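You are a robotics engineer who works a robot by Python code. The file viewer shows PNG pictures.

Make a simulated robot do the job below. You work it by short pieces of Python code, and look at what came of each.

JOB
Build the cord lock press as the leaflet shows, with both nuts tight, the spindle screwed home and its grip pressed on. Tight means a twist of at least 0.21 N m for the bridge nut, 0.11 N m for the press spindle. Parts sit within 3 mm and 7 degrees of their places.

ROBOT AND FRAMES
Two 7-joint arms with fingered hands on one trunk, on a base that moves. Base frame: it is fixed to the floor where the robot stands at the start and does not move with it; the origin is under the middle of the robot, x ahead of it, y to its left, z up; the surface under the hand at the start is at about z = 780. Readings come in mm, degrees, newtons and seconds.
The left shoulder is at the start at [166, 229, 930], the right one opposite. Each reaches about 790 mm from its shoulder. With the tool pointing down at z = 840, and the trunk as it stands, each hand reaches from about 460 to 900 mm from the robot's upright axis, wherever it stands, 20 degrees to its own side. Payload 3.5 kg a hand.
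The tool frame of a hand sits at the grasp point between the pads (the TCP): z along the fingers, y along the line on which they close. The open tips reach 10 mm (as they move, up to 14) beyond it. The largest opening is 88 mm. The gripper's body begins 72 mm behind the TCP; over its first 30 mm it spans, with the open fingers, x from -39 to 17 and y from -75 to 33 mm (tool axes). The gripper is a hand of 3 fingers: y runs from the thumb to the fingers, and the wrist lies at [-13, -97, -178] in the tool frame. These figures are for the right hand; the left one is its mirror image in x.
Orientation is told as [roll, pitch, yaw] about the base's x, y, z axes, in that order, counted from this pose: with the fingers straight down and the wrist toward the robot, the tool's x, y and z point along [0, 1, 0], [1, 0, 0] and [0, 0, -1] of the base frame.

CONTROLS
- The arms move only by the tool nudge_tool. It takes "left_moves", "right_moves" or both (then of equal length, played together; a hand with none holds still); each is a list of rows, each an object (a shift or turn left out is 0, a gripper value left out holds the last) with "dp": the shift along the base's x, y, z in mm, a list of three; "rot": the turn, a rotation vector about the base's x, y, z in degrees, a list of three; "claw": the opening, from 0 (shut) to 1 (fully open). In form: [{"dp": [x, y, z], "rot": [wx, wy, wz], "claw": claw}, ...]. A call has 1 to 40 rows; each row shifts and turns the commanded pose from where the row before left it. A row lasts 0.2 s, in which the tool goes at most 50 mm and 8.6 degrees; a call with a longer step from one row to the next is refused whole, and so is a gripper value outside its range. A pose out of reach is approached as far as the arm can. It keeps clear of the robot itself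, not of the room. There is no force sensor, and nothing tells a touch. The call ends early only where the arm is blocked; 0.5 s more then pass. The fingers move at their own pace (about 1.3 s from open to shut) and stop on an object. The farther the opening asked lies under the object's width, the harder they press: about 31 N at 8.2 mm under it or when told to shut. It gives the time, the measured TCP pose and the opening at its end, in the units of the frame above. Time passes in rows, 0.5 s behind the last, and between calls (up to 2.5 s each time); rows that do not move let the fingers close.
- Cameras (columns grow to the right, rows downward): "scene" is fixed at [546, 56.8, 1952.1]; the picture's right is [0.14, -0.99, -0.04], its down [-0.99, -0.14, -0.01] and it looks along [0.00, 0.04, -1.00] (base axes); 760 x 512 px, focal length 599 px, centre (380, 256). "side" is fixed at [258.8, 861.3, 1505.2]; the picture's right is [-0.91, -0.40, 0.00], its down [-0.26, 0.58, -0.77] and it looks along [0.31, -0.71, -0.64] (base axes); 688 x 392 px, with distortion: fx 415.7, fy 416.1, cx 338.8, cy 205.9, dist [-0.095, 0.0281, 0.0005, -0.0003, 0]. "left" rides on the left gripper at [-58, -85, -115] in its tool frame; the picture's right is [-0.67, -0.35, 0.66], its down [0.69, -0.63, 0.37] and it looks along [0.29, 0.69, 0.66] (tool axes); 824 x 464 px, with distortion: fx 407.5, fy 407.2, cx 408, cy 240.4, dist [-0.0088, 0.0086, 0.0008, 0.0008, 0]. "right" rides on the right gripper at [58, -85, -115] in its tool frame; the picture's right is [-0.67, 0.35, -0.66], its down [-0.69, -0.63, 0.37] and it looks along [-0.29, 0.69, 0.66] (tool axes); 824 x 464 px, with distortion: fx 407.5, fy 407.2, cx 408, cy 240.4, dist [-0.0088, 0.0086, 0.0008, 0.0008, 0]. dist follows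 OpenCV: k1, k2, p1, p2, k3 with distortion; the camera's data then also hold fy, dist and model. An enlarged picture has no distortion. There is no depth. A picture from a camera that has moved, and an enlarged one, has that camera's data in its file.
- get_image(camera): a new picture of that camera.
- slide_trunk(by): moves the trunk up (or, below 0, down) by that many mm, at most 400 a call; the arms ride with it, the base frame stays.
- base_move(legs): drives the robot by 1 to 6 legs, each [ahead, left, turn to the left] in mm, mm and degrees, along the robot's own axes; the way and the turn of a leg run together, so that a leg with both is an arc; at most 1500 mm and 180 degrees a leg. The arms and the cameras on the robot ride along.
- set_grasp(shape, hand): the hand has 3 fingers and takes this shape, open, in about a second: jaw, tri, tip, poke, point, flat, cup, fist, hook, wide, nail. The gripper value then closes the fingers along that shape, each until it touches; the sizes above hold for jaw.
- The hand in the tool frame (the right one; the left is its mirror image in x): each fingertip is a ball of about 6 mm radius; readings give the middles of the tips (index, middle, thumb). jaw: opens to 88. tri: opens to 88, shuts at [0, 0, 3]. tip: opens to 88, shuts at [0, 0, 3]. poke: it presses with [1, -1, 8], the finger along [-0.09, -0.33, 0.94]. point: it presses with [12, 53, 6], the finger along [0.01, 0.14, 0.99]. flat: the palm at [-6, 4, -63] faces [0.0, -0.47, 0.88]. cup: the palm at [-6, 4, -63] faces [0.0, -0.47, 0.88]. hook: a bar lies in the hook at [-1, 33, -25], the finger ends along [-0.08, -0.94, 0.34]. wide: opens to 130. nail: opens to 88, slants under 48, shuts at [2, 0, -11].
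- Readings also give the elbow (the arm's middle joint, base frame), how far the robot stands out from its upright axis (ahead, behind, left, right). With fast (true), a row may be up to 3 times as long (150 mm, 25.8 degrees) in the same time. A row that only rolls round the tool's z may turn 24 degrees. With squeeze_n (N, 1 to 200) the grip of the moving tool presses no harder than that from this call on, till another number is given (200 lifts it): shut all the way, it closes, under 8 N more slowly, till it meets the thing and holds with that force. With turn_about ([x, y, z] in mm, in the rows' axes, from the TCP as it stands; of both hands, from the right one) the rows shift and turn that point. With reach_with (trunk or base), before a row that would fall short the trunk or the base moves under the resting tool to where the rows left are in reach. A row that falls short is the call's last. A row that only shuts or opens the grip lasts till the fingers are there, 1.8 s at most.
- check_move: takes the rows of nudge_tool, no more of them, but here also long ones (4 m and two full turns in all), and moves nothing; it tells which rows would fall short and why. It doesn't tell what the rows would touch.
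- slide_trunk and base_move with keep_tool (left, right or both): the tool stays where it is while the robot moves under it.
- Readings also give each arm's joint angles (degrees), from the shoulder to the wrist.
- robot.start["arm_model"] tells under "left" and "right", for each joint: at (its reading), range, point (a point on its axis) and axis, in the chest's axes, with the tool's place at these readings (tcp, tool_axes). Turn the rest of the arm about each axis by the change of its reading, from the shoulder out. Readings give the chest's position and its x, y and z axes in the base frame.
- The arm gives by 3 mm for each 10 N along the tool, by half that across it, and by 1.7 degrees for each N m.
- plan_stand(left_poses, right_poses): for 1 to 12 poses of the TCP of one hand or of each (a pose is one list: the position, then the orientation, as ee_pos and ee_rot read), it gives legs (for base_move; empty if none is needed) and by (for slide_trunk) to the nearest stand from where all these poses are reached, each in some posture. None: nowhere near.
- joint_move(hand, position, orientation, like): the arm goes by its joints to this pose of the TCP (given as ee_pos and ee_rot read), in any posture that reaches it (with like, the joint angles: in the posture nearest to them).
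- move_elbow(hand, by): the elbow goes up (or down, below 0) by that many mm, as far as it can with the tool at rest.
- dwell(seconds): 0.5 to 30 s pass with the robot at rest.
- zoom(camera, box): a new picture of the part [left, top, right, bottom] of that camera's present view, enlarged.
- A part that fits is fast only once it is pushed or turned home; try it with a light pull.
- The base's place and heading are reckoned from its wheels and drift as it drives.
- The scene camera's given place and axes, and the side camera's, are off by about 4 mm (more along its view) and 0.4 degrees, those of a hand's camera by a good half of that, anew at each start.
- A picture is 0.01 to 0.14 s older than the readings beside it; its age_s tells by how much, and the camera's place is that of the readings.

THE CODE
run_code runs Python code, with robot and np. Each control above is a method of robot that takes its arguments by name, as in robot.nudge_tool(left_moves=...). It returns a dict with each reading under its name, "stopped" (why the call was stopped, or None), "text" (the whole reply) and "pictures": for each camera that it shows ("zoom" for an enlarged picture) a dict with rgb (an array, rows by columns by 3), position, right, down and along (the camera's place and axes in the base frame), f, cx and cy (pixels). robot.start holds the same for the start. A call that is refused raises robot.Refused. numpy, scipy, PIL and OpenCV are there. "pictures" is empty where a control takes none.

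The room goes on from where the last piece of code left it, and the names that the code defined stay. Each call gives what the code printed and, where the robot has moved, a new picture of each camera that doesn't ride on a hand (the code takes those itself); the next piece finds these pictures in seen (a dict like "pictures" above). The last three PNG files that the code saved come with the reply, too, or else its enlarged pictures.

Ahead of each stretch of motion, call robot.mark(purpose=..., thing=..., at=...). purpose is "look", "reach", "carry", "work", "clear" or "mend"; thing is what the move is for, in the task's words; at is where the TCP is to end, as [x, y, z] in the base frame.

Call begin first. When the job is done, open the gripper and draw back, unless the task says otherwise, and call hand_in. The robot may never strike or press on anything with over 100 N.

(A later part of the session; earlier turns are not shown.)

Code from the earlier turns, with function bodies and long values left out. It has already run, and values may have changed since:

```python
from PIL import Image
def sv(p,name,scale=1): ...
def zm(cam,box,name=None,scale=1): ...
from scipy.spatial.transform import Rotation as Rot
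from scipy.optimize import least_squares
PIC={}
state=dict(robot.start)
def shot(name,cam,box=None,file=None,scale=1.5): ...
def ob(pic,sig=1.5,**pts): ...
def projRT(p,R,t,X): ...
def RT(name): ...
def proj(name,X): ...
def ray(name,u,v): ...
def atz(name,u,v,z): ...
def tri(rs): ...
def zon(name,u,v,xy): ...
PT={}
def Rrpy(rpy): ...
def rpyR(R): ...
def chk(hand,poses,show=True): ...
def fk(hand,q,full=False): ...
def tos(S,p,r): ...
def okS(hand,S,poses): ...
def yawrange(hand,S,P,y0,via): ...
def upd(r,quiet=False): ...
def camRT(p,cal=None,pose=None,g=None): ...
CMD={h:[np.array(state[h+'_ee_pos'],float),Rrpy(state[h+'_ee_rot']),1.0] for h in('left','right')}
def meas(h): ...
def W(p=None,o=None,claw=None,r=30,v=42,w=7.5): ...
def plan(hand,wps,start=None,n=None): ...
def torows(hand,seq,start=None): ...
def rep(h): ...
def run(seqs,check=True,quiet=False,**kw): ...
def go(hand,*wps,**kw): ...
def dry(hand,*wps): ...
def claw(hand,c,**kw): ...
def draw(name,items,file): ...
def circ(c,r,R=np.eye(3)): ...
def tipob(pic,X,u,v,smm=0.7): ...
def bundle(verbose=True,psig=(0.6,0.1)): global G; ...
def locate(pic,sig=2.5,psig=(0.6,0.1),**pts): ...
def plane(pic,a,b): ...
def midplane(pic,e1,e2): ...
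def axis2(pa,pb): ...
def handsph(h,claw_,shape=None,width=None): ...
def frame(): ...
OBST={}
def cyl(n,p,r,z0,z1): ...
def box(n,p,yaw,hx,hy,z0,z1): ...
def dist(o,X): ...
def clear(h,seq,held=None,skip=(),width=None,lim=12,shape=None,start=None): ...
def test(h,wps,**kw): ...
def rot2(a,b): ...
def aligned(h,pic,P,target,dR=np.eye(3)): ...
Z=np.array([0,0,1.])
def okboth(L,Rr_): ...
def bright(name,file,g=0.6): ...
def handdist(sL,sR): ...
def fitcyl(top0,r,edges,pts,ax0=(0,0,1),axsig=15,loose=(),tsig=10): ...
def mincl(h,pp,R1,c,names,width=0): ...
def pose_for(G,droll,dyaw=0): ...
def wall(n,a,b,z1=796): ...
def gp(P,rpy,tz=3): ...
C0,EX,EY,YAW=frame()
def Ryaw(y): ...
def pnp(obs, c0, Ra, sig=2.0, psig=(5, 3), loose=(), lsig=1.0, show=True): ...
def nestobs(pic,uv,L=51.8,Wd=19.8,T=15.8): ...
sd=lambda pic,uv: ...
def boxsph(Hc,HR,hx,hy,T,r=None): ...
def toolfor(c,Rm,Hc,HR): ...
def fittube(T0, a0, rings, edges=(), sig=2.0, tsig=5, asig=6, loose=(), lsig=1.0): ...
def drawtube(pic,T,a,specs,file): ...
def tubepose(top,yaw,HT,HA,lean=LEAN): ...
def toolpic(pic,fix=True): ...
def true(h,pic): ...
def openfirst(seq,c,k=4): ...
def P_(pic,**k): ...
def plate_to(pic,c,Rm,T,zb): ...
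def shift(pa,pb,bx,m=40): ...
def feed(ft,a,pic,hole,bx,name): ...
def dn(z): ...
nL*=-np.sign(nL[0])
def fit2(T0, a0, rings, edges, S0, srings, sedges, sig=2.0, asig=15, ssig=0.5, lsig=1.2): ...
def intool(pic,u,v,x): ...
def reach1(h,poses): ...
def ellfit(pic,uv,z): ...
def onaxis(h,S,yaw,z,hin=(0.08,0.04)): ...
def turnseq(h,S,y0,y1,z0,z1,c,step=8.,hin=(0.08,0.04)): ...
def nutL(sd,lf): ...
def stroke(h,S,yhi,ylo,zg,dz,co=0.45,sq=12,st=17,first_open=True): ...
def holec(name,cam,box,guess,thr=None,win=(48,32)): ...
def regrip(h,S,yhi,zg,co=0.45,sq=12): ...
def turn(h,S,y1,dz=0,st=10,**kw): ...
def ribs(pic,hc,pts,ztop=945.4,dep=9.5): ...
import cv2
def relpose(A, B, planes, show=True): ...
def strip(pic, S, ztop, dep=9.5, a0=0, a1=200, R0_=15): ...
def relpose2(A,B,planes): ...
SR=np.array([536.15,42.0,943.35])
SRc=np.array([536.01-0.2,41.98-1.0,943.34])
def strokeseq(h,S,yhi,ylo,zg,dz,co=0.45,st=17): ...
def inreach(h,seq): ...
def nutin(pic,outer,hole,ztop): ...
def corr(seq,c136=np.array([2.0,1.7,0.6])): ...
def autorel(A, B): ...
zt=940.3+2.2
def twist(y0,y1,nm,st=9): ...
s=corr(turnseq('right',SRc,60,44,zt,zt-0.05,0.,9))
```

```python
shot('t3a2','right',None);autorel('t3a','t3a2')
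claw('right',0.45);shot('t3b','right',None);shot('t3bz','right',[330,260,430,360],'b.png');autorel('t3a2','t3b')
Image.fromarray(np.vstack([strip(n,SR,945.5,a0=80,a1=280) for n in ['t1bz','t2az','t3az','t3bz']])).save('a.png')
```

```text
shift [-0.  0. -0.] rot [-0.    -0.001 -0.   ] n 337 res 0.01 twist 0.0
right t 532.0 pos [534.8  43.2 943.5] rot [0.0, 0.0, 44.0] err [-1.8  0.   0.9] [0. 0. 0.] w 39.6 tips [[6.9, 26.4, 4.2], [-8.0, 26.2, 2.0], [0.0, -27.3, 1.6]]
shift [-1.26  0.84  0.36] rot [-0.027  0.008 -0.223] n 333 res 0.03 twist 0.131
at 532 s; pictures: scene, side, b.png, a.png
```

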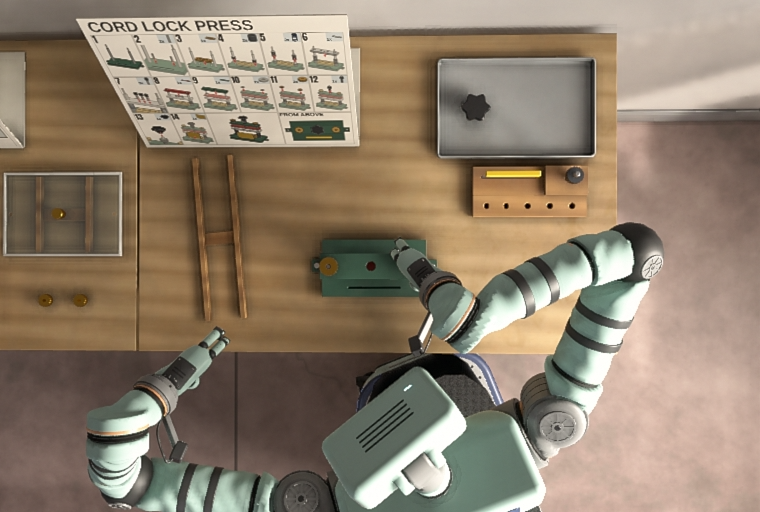

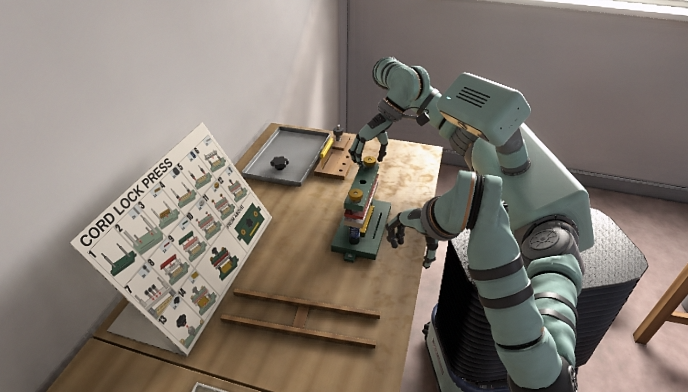

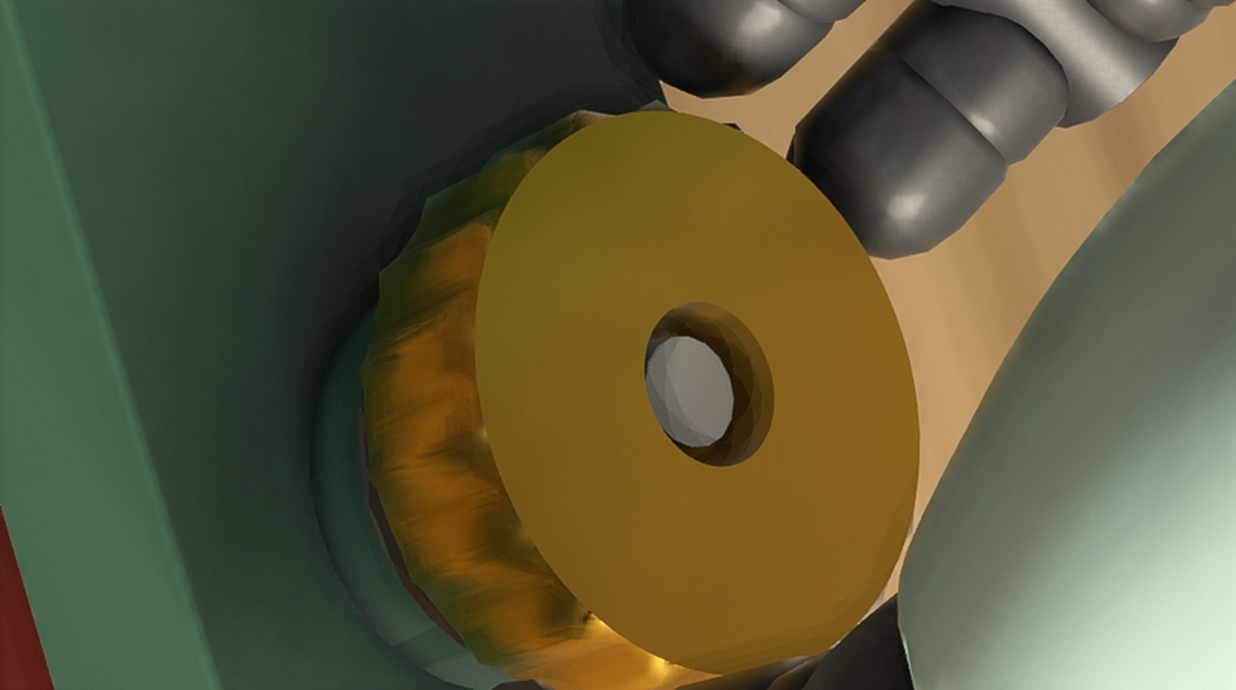

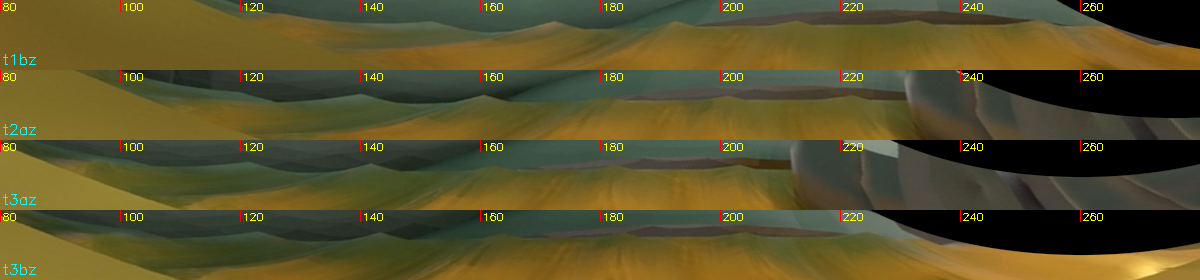

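```python
def twist2(y1,nm,st=9):
    p,R,c=CMD['right'];y=np.degrees(np.arctan2(R[1,1],R[0,1]))
    claw('right',0,squeeze_n=31)
    s=corr(turnseq('right',SRc,y,y1,zt,zt,0.,st));run({'right':s+[s[-1]]*2})
    shot(nm+'a','right',None);shot(nm+'az','right',[330,260,430,360],'b.png')
twist2(28,'t4')
Image.fromarray(np.vstack([strip(n,SR,945.5,a0=40,a1=240) for n in ['t2az','t3az','t3bz','t4az']])).save('a.png')
```

```text
right t 533.1 pos [535.1  43.  943.1] rot [0.0, 0.0, 44.0] err [-1.5 -0.2  0.5] [0. 0. 0.] w 23.5 tips [[6.7, 15.7, 4.5], [-7.2, 17.5, 2.7], [-1.1, -18.6, 1.7]]
right t 534.3 pos [535.6  43.3 942.2] rot [-0.1, -0.2, 28.1] err [-1.1  0.5 -0.4] [ 0.  -0.2  0.1] w 18.1 tips [[6.2, 16.4, 3.8], [-7.2, 17.5, 2.7], [-4.7, -18.2, 2.1]]
at 534 s; pictures: scene, side, b.png, a.png
```

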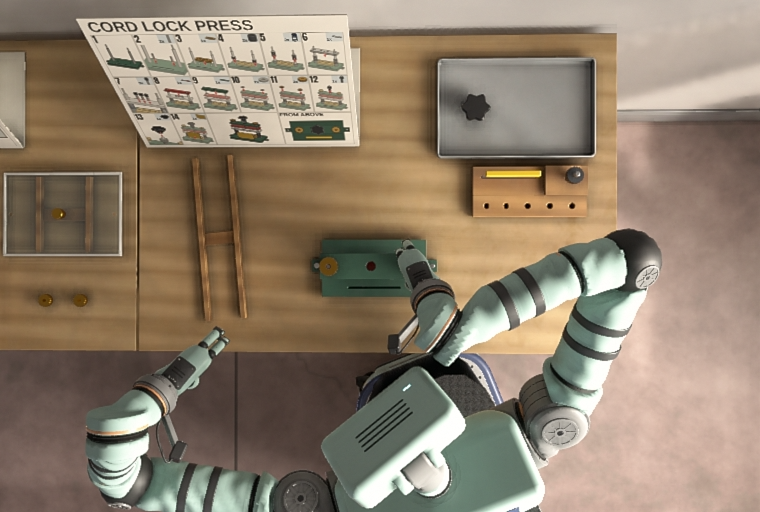

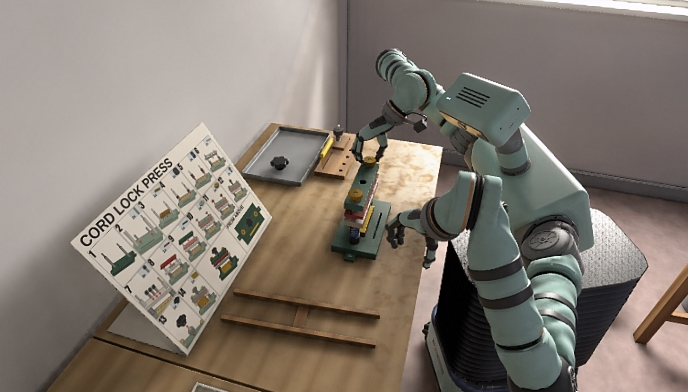

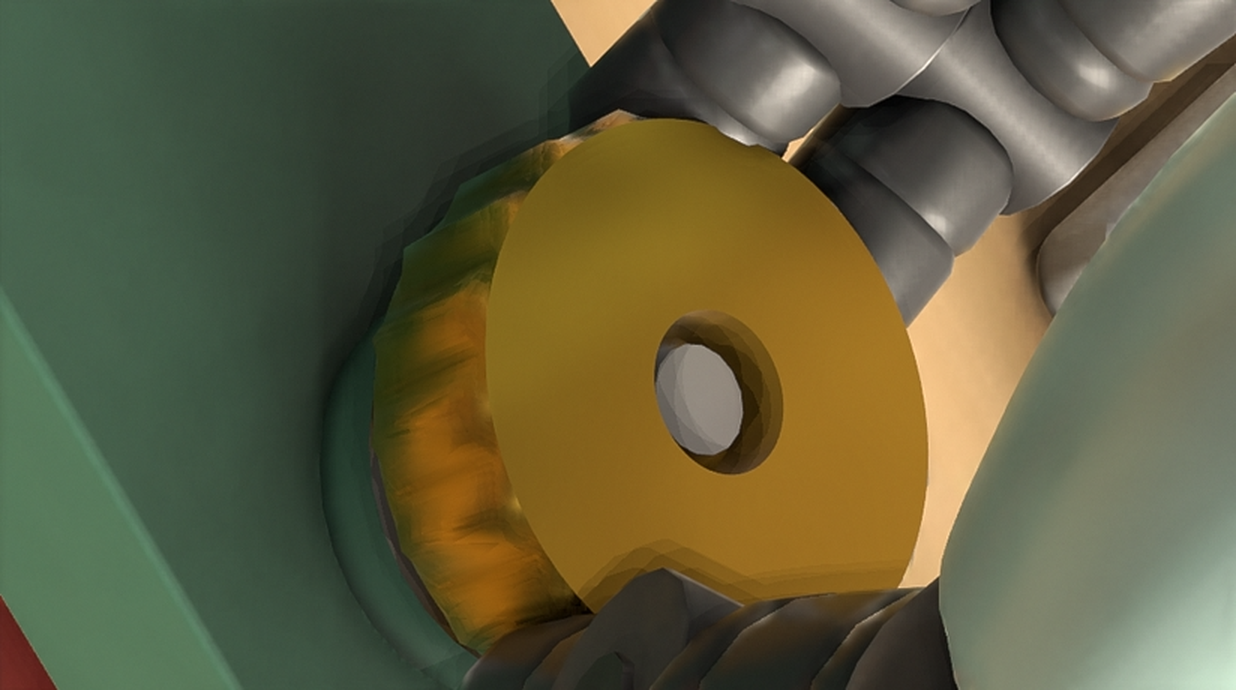

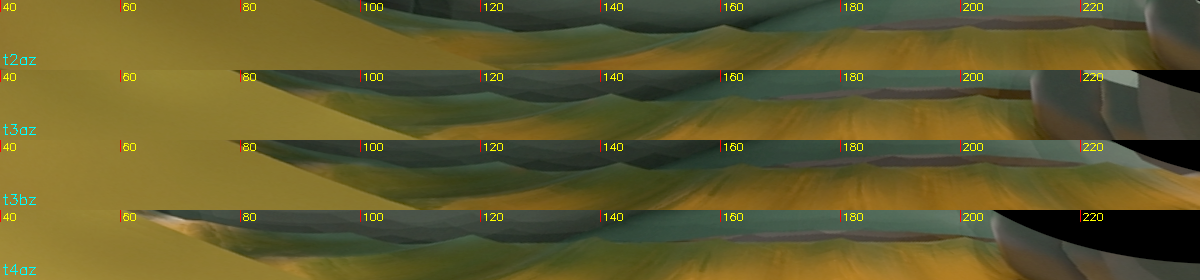

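```python
nms=['t3bz','t4az']
for y0,y1 in((28,22),(22,16)):
    s=corr(turnseq('right',SRc,y0,y1,zt,zt,0.,6));run({'right':s+[s[-1]]})
    shot(f't5_{y1}','right',None);shot(f't5_{y1}z','right',[330,260,430,360],'b.png');nms.append(f't5_{y1}z')
    if state['right_ee_rot'][2]-y1>=0.4:break
Image.fromarray(np.vstack([strip(n,SR,945.5,a0=40,a1=240) for n in nms])).save('a.png')
```

```text
right t 535.0 pos [535.8  42.6 942.5] rot [-0.1, -0.2, 22.1] err [-0.9 -0.  -0. ] [-0.  -0.2  0.1] w 18.1 tips [[6.2, 16.4, 3.8], [-7.2, 17.5, 2.7], [-4.3, -17.7, 1.7]]
right t 535.7 pos [536.1  42.1 942.6] rot [-0.1, 0.0, 16.4] err [-0.6 -0.3  0.1] [-0.1 -0.   0.4] w 18.0 tips [[5.8, 16.0, 3.9], [-6.8, 15.7, 3.3], [-1.1, -19.2, 2.5]]
at 536 s; pictures: scene, side, b.png, a.png
```

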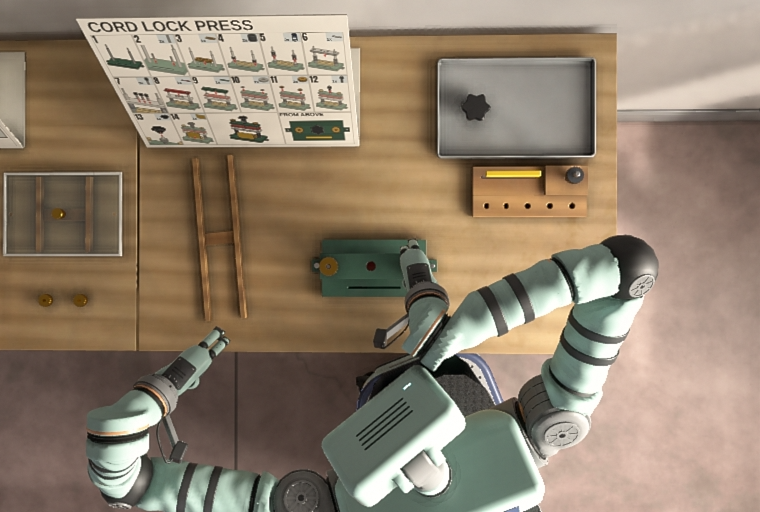

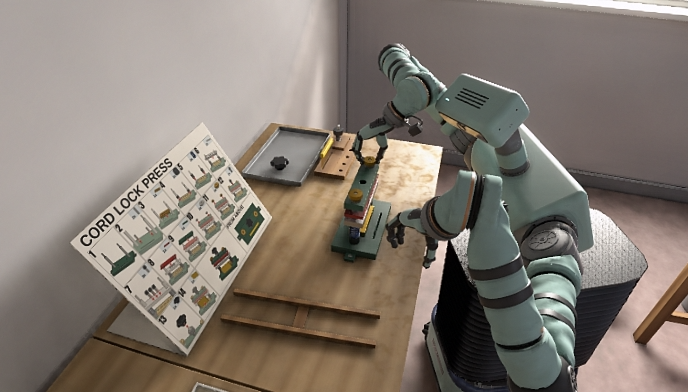

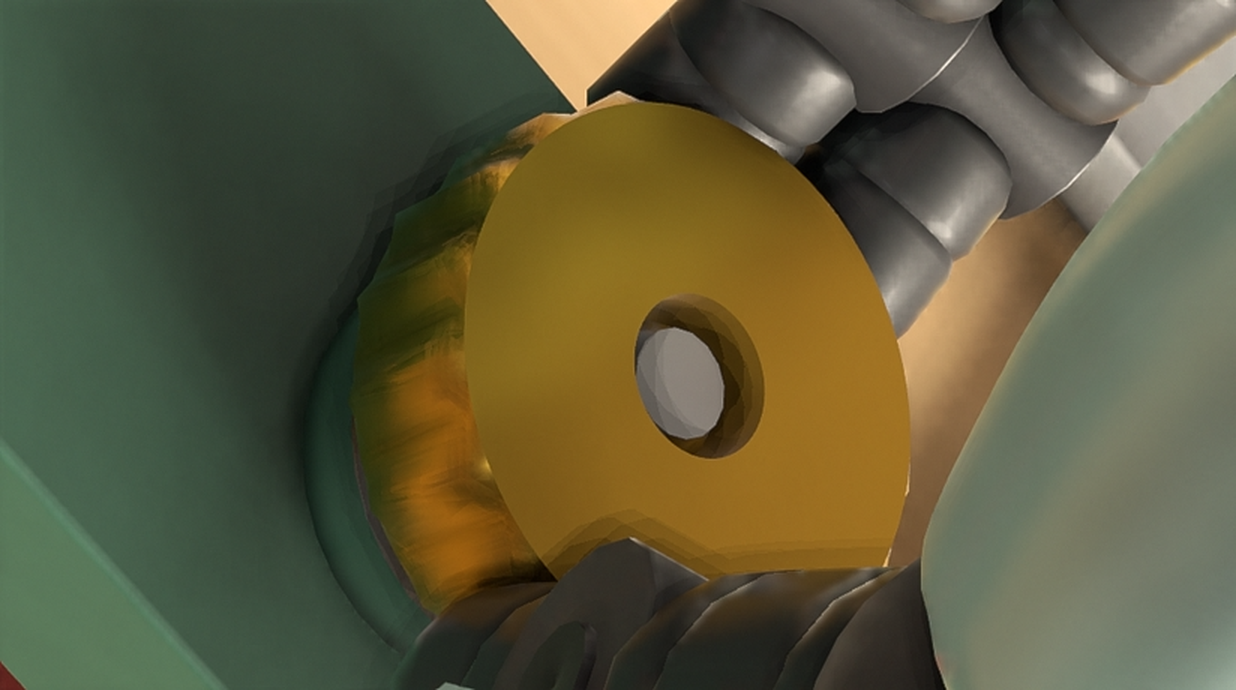

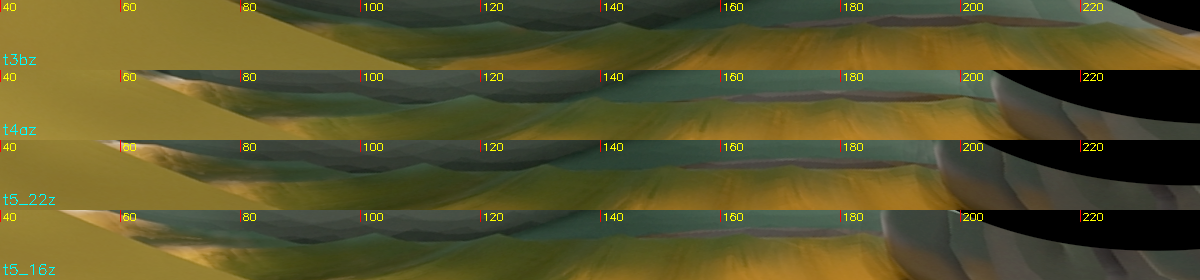

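```python
shot('t5a','right',None)
claw('right',0.45);shot('t5b','right',None);shot('t5bz','right',[330,260,430,360]);autorel('t5a','t5b')
Image.fromarray(np.vstack([strip(n,SR,945.5,a0=40,a1=240) for n in nms+['t5bz']])).save('a.png')
```

```text
right t 537.1 pos [535.3  42.3 942.8] rot [0.0, 0.0, 15.9] err [-1.4 -0.1  0.3] [ 0.   0.  -0.1] w 40.0 tips [[7.9, 25.6, 2.8], [-7.5, 26.3, 2.9], [0.0, -26.4, 1.9]]
shift [-0.73  0.13  0.16] rot [-0.071  0.083 -0.536] n 117 res 0.15 twist 0.316
at 537 s; pictures: scene, side, a.png
```

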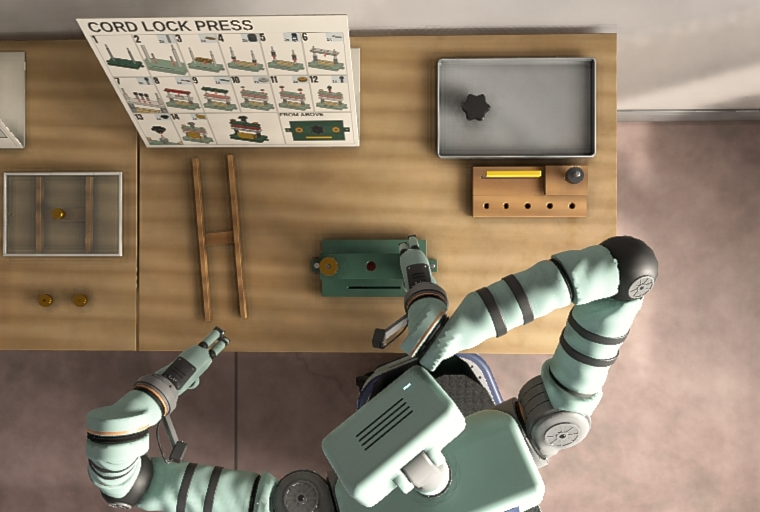

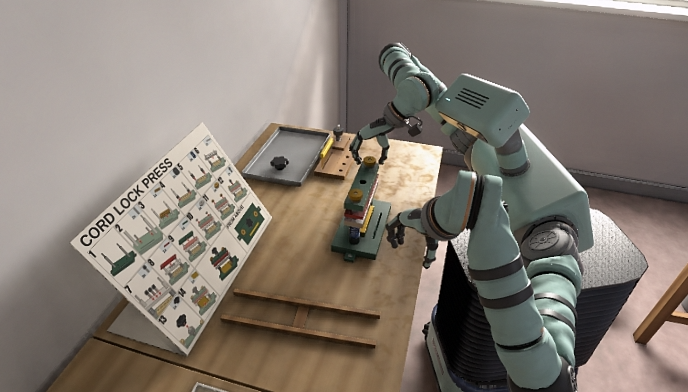

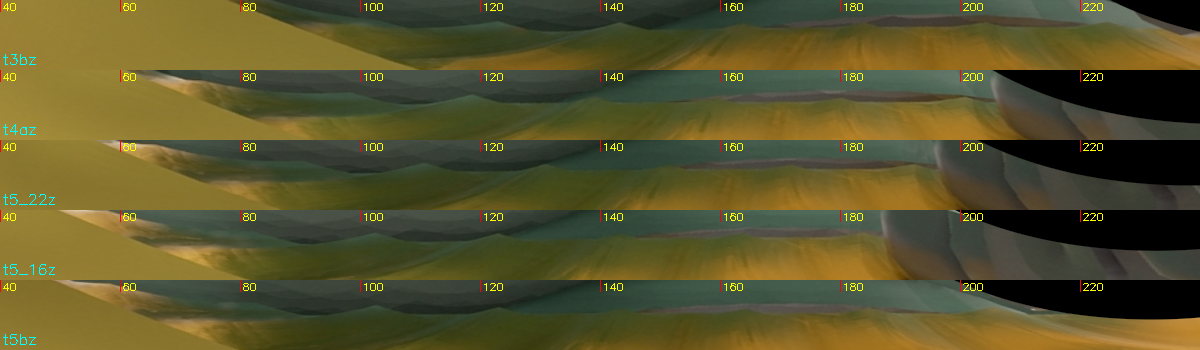

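```python
cyl('nutR',SR,15.5,930,945.5)
shot('sd140','side',[325,118,355,148],'a.png');shot('sc140','scene',[560,162,590,190],'b.png')
T=PT['spT']
it=[(circ(T,4.2),'red'),(circ(T-[0,0,12],5),'red'),(circ(T-[0,0,12],15),'red'),(circ(T-[0,0,28],15),'cyan'),(circ(T-[0,0,51],8),'yellow')]
draw('sd140',it,'a.png');draw('sc140',it,'b.png');draw('r82',it,'c.png')
```

```text
at 537 s; pictures: a.png, b.png, c.png
```

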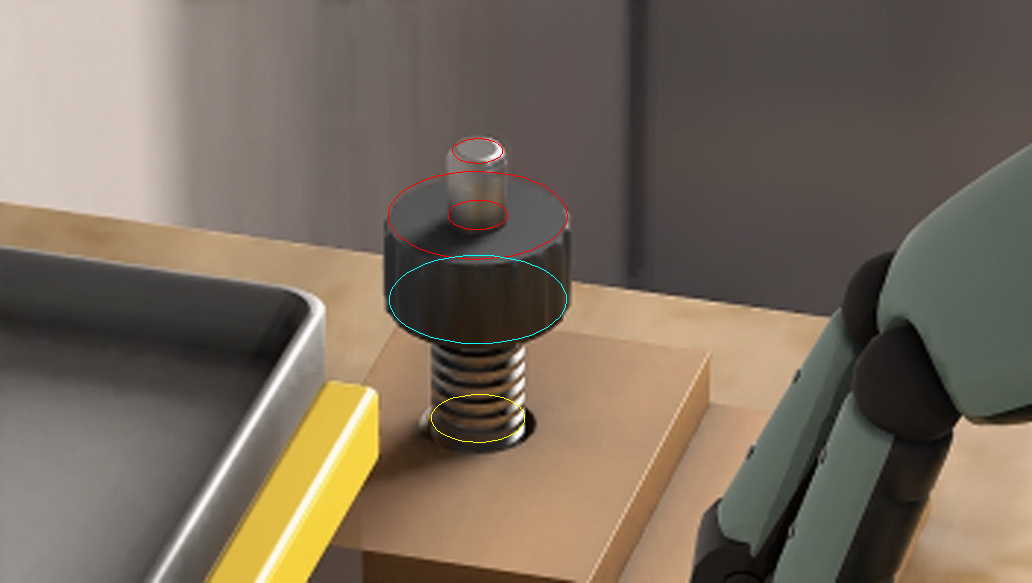

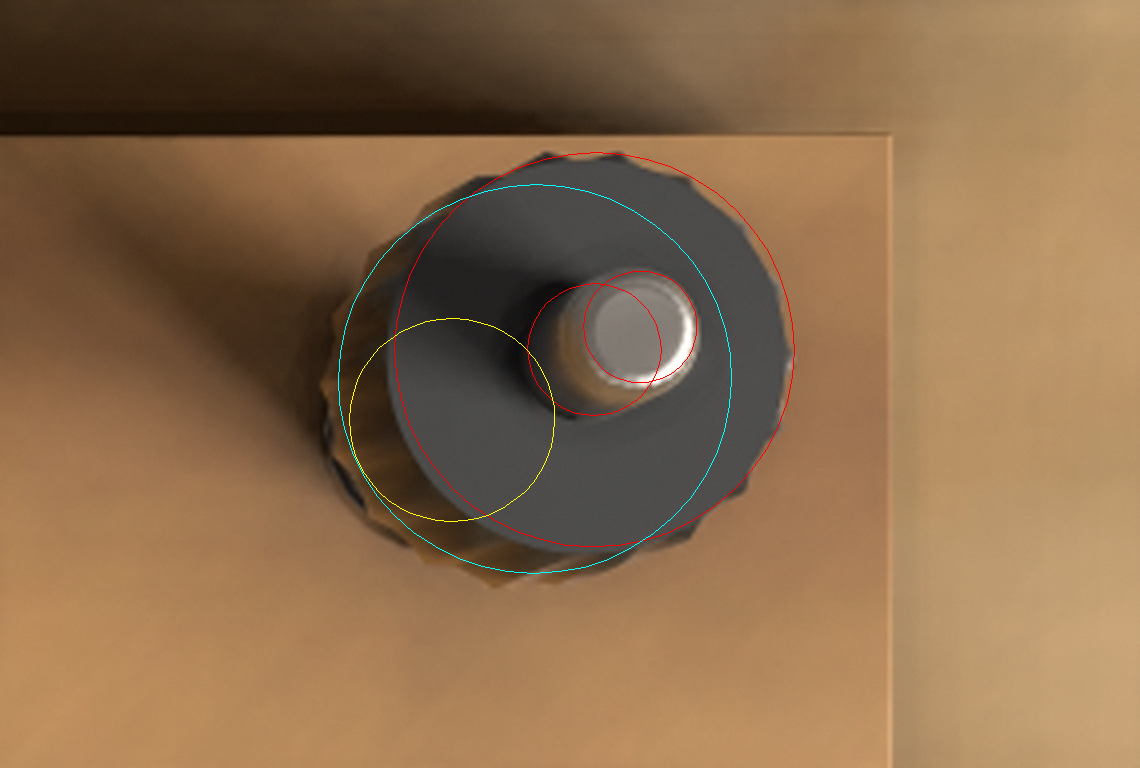

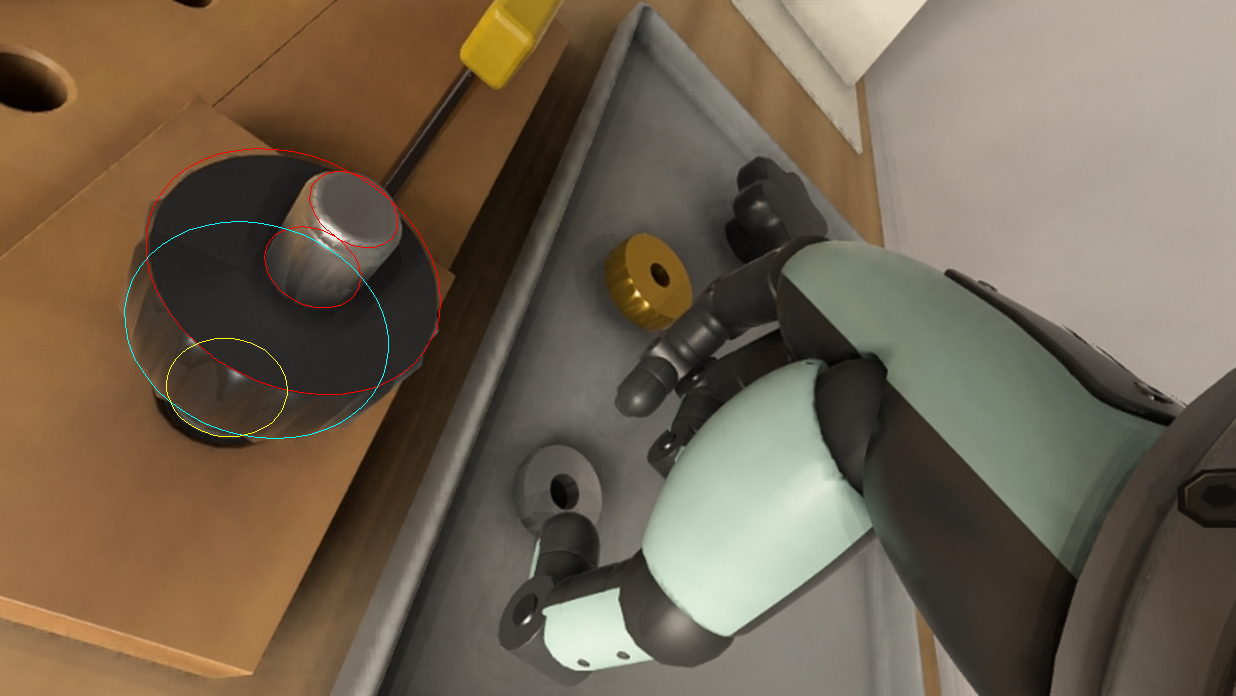

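```python
R1=Rrpy([0,0,75]);HS=PT['spT']-[0,0,13];pG=HS-R1@[0.3,0.3,-4.2]-np.array([0.6,-0.8,0]);print(pG)
p0=CMD['right'][0]
wps=[W(p0+[5,-2,32],None,r=18,v=18),W([670,-110,960],[0,0,60],0.5,r=80,w=8),W(pG+[-4,6,60],R1,r=30),W(pG+[0,0,15],v=22,r=5),W(pG,v=8)]
s=test('right',wps)
robot.mark(purpose='reach',thing='press spindle',at=pG.round(1).tolist())
run({'right':s})
shot('r141z','right',[280,230,480,390],'a.png');shot('sd141','side',[318,112,362,152],'b.png');shot('sd141p','side',[335,150,395,215],'c.png')
```

```text
[ 743.30694871 -232.23176686  839.64843852]
rows 17 near: {'bridge': (9.6, 'thumb', 0), 'wR': (10.3, 'thumb', 0), 'nutR': (2.4, 'thumb', 0), 'spindle': (5.8, 'thumb', 14)}
every row is in reach
right t 541.4 pos [ 743.4 -233.1  839.7] rot [-0.1, -0.1, 74.7] err [ 0.1 -0.9  0.1] [ 0.1 -0.1 -0.3] w 43.2 tips [[6.8, 27.4, 2.7], [-7.3, 26.6, 3.6], [0.4, -29.3, 2.0]]
at 541 s; pictures: scene, side, a.png, b.png, c.png
```

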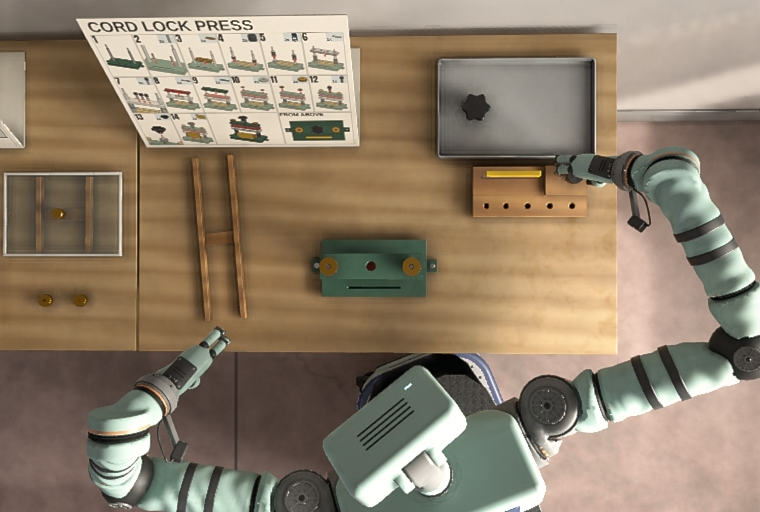

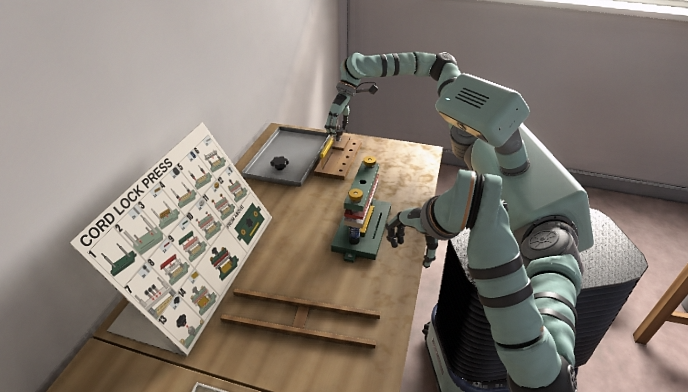

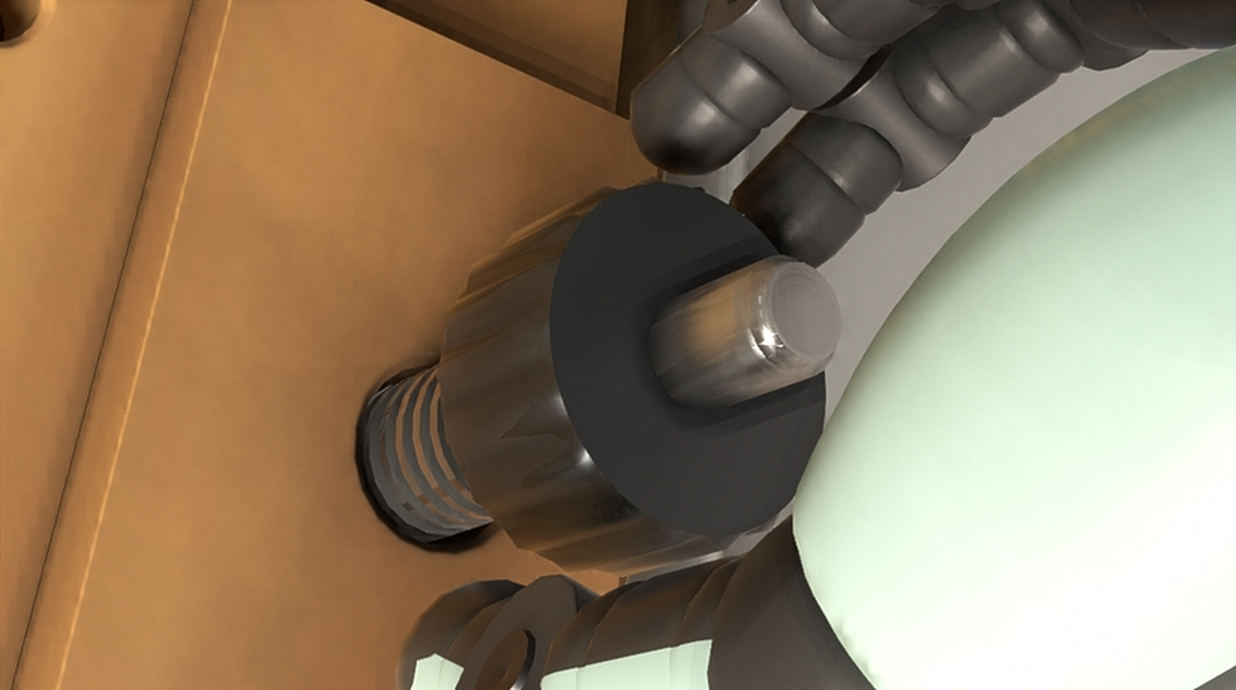

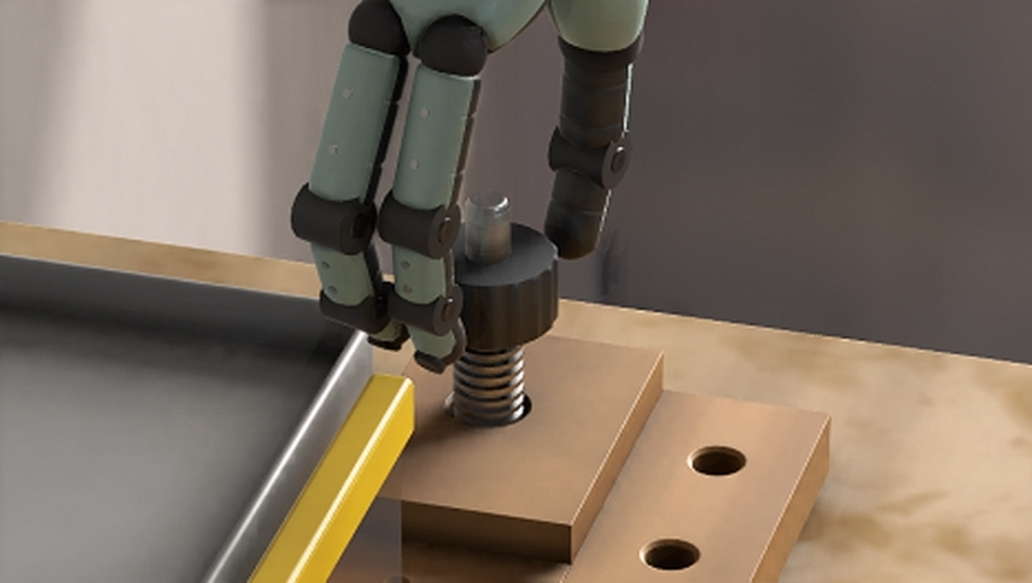

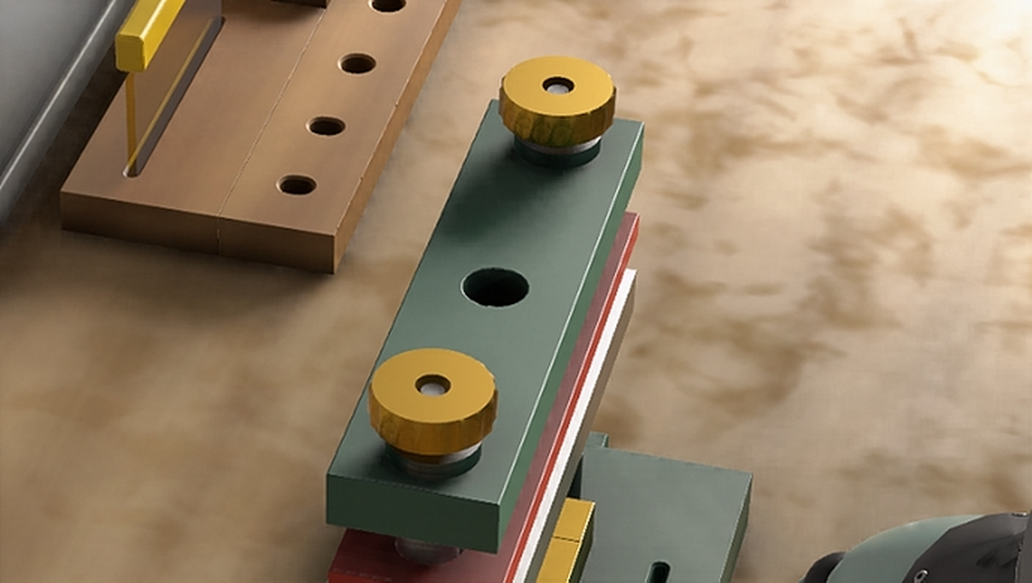

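```python
pp,RR=true('right','r141z')
T,a=fittube(pp+RR@[0.3,0.3,-4.2],Z,[('r141z',15,0,[(655,182),(605,200),(566,250),(550,320),(560,395),(595,465),(650,515),(710,536),(770,521),(820,440),(825,385),(740,215)]),('r141z',5,0,[(655,325),(650,350),(665,390),(700,409)])],[('r141z',5,[(700,289),(745,267),(760,397),(800,381)]),('r141z',8,[(425,371),(480,527)])],asig=3)
print(RR.T@(T-pp))
shot('sc141','scene',[355,250,387,282],'a.png');shot('sd141h','side',[350,168,376,196],'b.png')
CH=np.array([C0[0],C0[1],925.4]);draw('sc141',[(circ(CH,8.5),'red')],'a.png');draw('sd141h',[(circ(CH,8.5),'red')],'b.png');print(proj('sc141',CH),proj('sd141h',CH))
```

```text
top [ 742.08 -231.65  844.49] tilt xy [0.2 0.2] sd [0.36 0.3  0.51] [0.5 0.4] res [ 0.8  0.2 -0.4  0.2  0.7  0.6 -0.4 -0.   0.4 -0.4 -0.3 -0.6 -1.5  0.   0.2 -1.8 -0.9  0.3  0.7 -0.2 -0.1 -0. ] off []
[-0.1540638   2.30686779 -4.25529769]
[[555.40102595 393.46260051]] [[512.00958284 295.74929892]]
at 541 s; pictures: a.png, b.png
```

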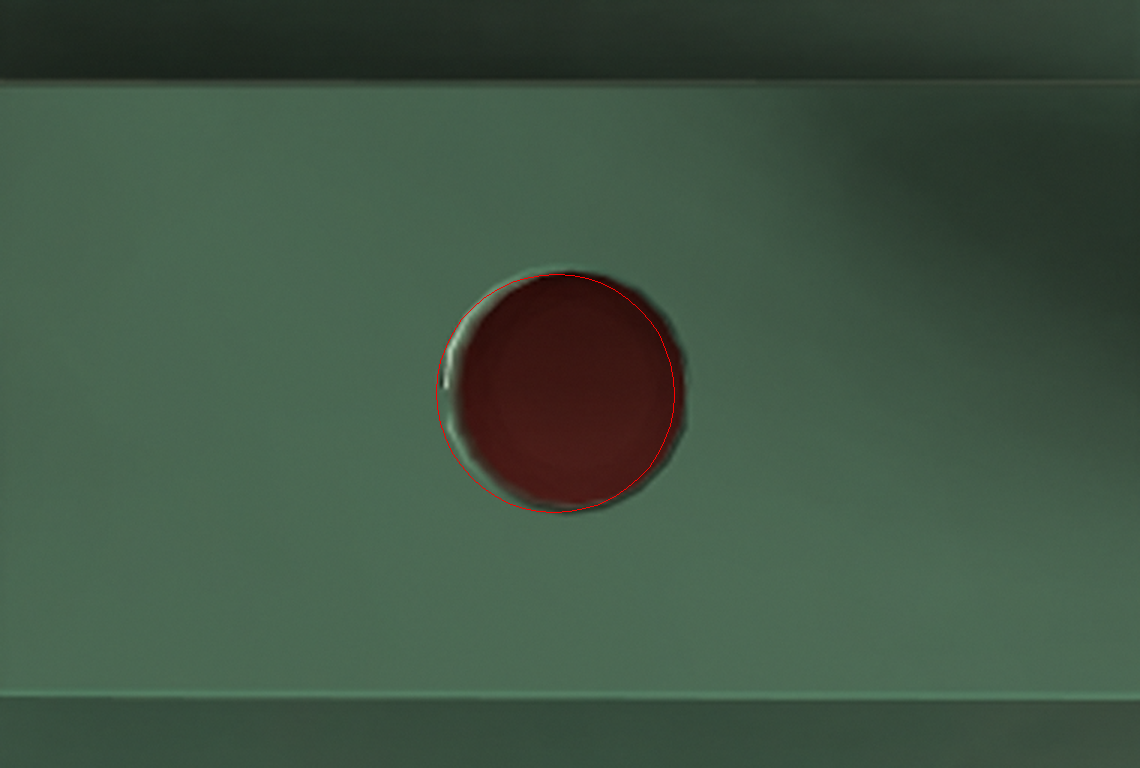

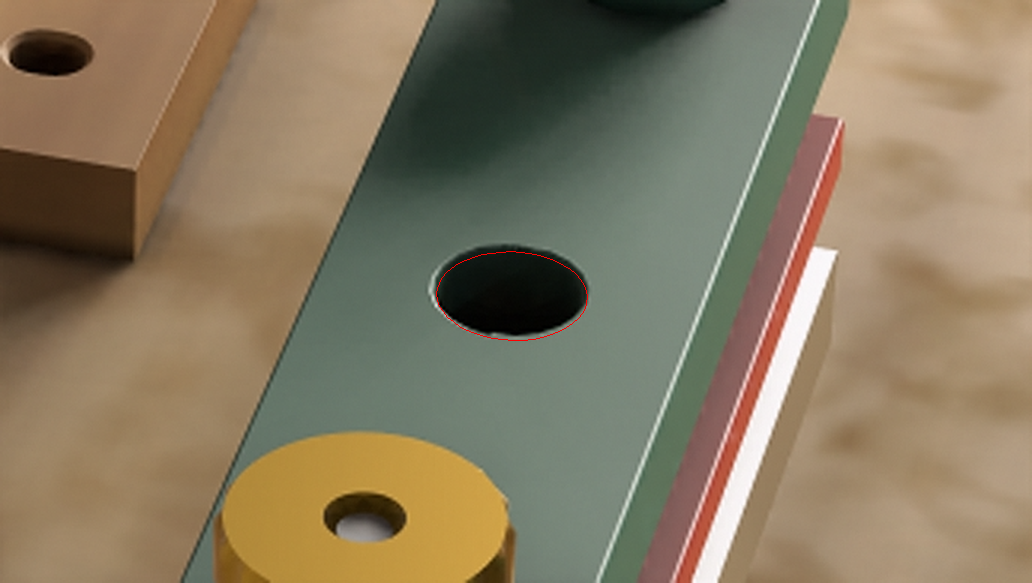

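```python
CH=least_squares(lambda x:np.r_[(proj('sc141',x)[0]-[565,390])/14,(proj('sd141h',x)[0]-[509.5,290.5])/9],CH).x;print(CH)
p0=CMD['right'][0]+RR@[-0.3,1.8,0]
run({'right':[(p0,CMD['right'][1],0.42)]});claw('right',0,squeeze_n=14)
robot.mark(purpose='carry',thing='press spindle',at=[526.7,110.7,960])
go('right',W(p0+[0,0,12],v=6,r=0),W(p0+[0,0,45],v=12))
shot('r142z','right',[280,230,480,390],'a.png');shot('sd142','side',[318,105,362,145],'b.png')
```

```text
[526.79980184 110.74229638 925.58619745]
right t 542.1 pos [ 742.2 -231.   839.7] rot [-0.1, -0.1, 74.7] err [-1.9 -0.4  0.1] [ 0.1 -0.1 -0.3] w 37.0 tips [[7.4, 23.5, 3.3], [-7.1, 24.0, 2.5], [-0.4, -22.0, 2.1]]
right t 543.6 pos [ 742.3 -231.2  839.6] rot [-0.1, -0.1, 74.7] err [-1.8 -0.6 -0. ] [ 0.1 -0.1 -0.3] w 27.6 tips [[7.3, 19.3, 3.0], [-6.9, 19.0, 3.6], [1.7, -18.3, 2.3]]
right t 545.4 pos [ 741.7 -231.2  885.7] rot [-0.1, -0.1, 74.7] err [-2.4 -0.6  1.1] [ 0.1 -0.1 -0.3] w 25.0 tips [[7.7, 18.0, 2.8], [-8.5, 17.6, 3.3], [1.7, -18.3, 2.3]]
at 545 s; pictures: scene, side, a.png, b.png
```

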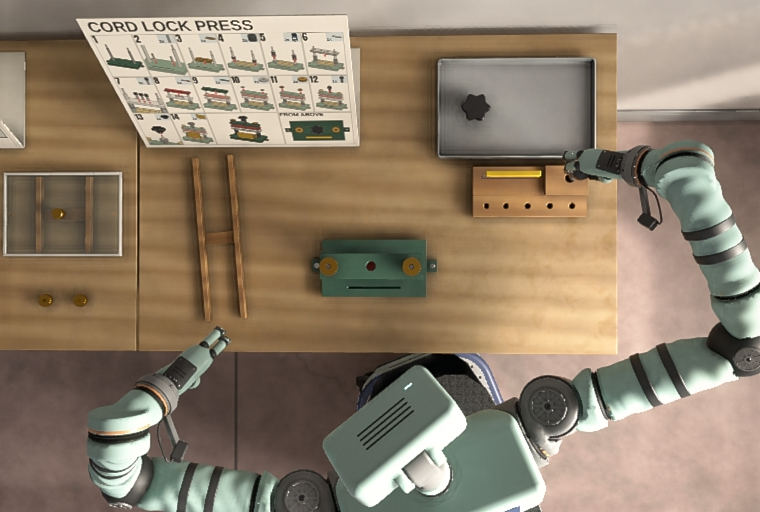

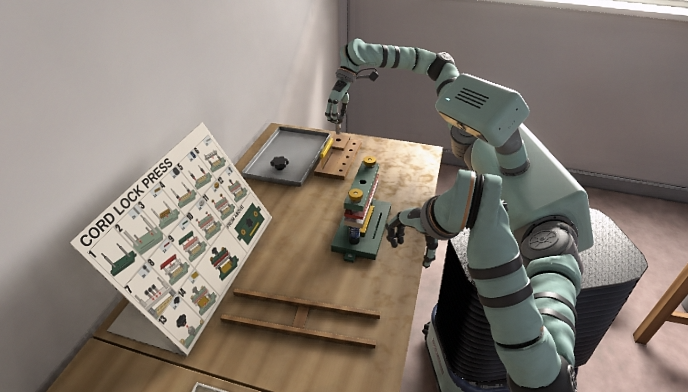

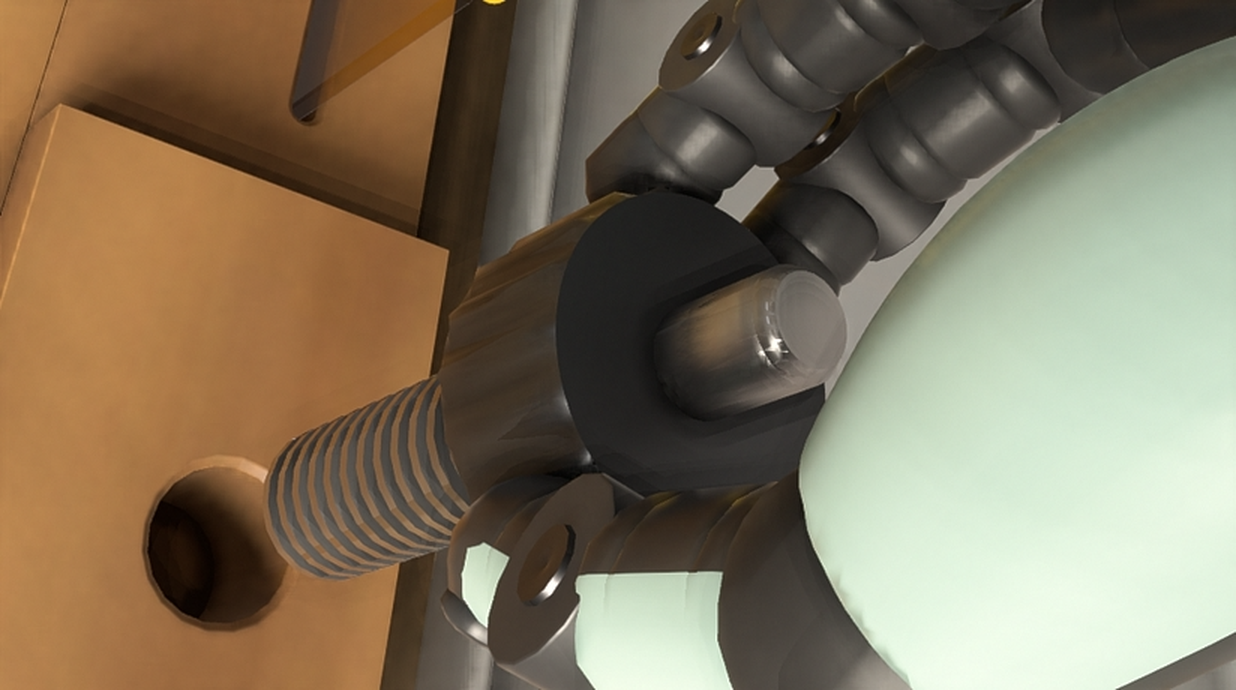

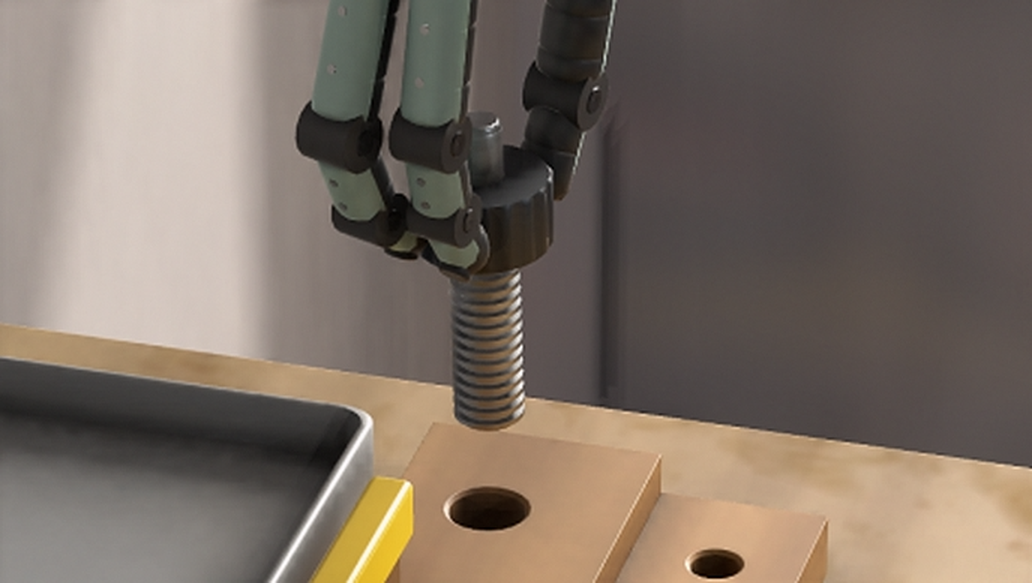

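```python
OBST.pop('spindle',None);OBST.pop('spindlepin',None)
pp,RR=true('right','r142z')
T,a=fittube(pp+RR@[0.3,1,-4.5],Z,[('r142z',15,0,[(660,192),(610,210),(572,260),(556,330),(566,405),(595,465),(745,225)]),('r142z',5,0,[(660,335),(655,360),(670,400),(705,419)]),('sd142',15,0,[(520,150),(548,166),(552,183),(535,201),(500,210)])],[('r142z',5,[(705,299),(750,277),(765,407),(805,391)]),('r142z',8,[(430,378),(370,404),(310,432),(440,548),(395,563),(355,575)]),('sd142',8,[(452,290),(454,400),(522,290),(525,400)])],asig=5,loose=['sd142'])
HTs=RR.T@(T-pp);HAs=RR.T@a;print(HTs,HAs)
sp=[(15,0),(5,0),(4,-13),(15,16),(8,57),(7,58.5)]
drawtube('r142z',T,a,sp,'a.png');drawtube('sd142',T,a,sp,'b.png')
```

```text
top [ 745.06 -232.35  888.51] tilt xy [0.5 0.3] sd [0.29 0.27 0.46] [0.3 0.3] res [ 0.8  0.3 -0.4  0.3  0.9  0.4 -0.3 -1.5  0.1  0.3 -1.6  0.2 -0.4 -0.4  0.4  0.2 -1.   0.5  0.8 -0.2 -0.1  0.1 -0.9 -0.3 -0.  -0.5 -0.4 -0.4 -0.5
  0.5] off [-1.2  0.  -1. ]
[-1.19405231  2.27497705 -3.76052796] [-0.00962066  0.0080342  -0.99992144]
at 545 s; pictures: a.png, b.png
```

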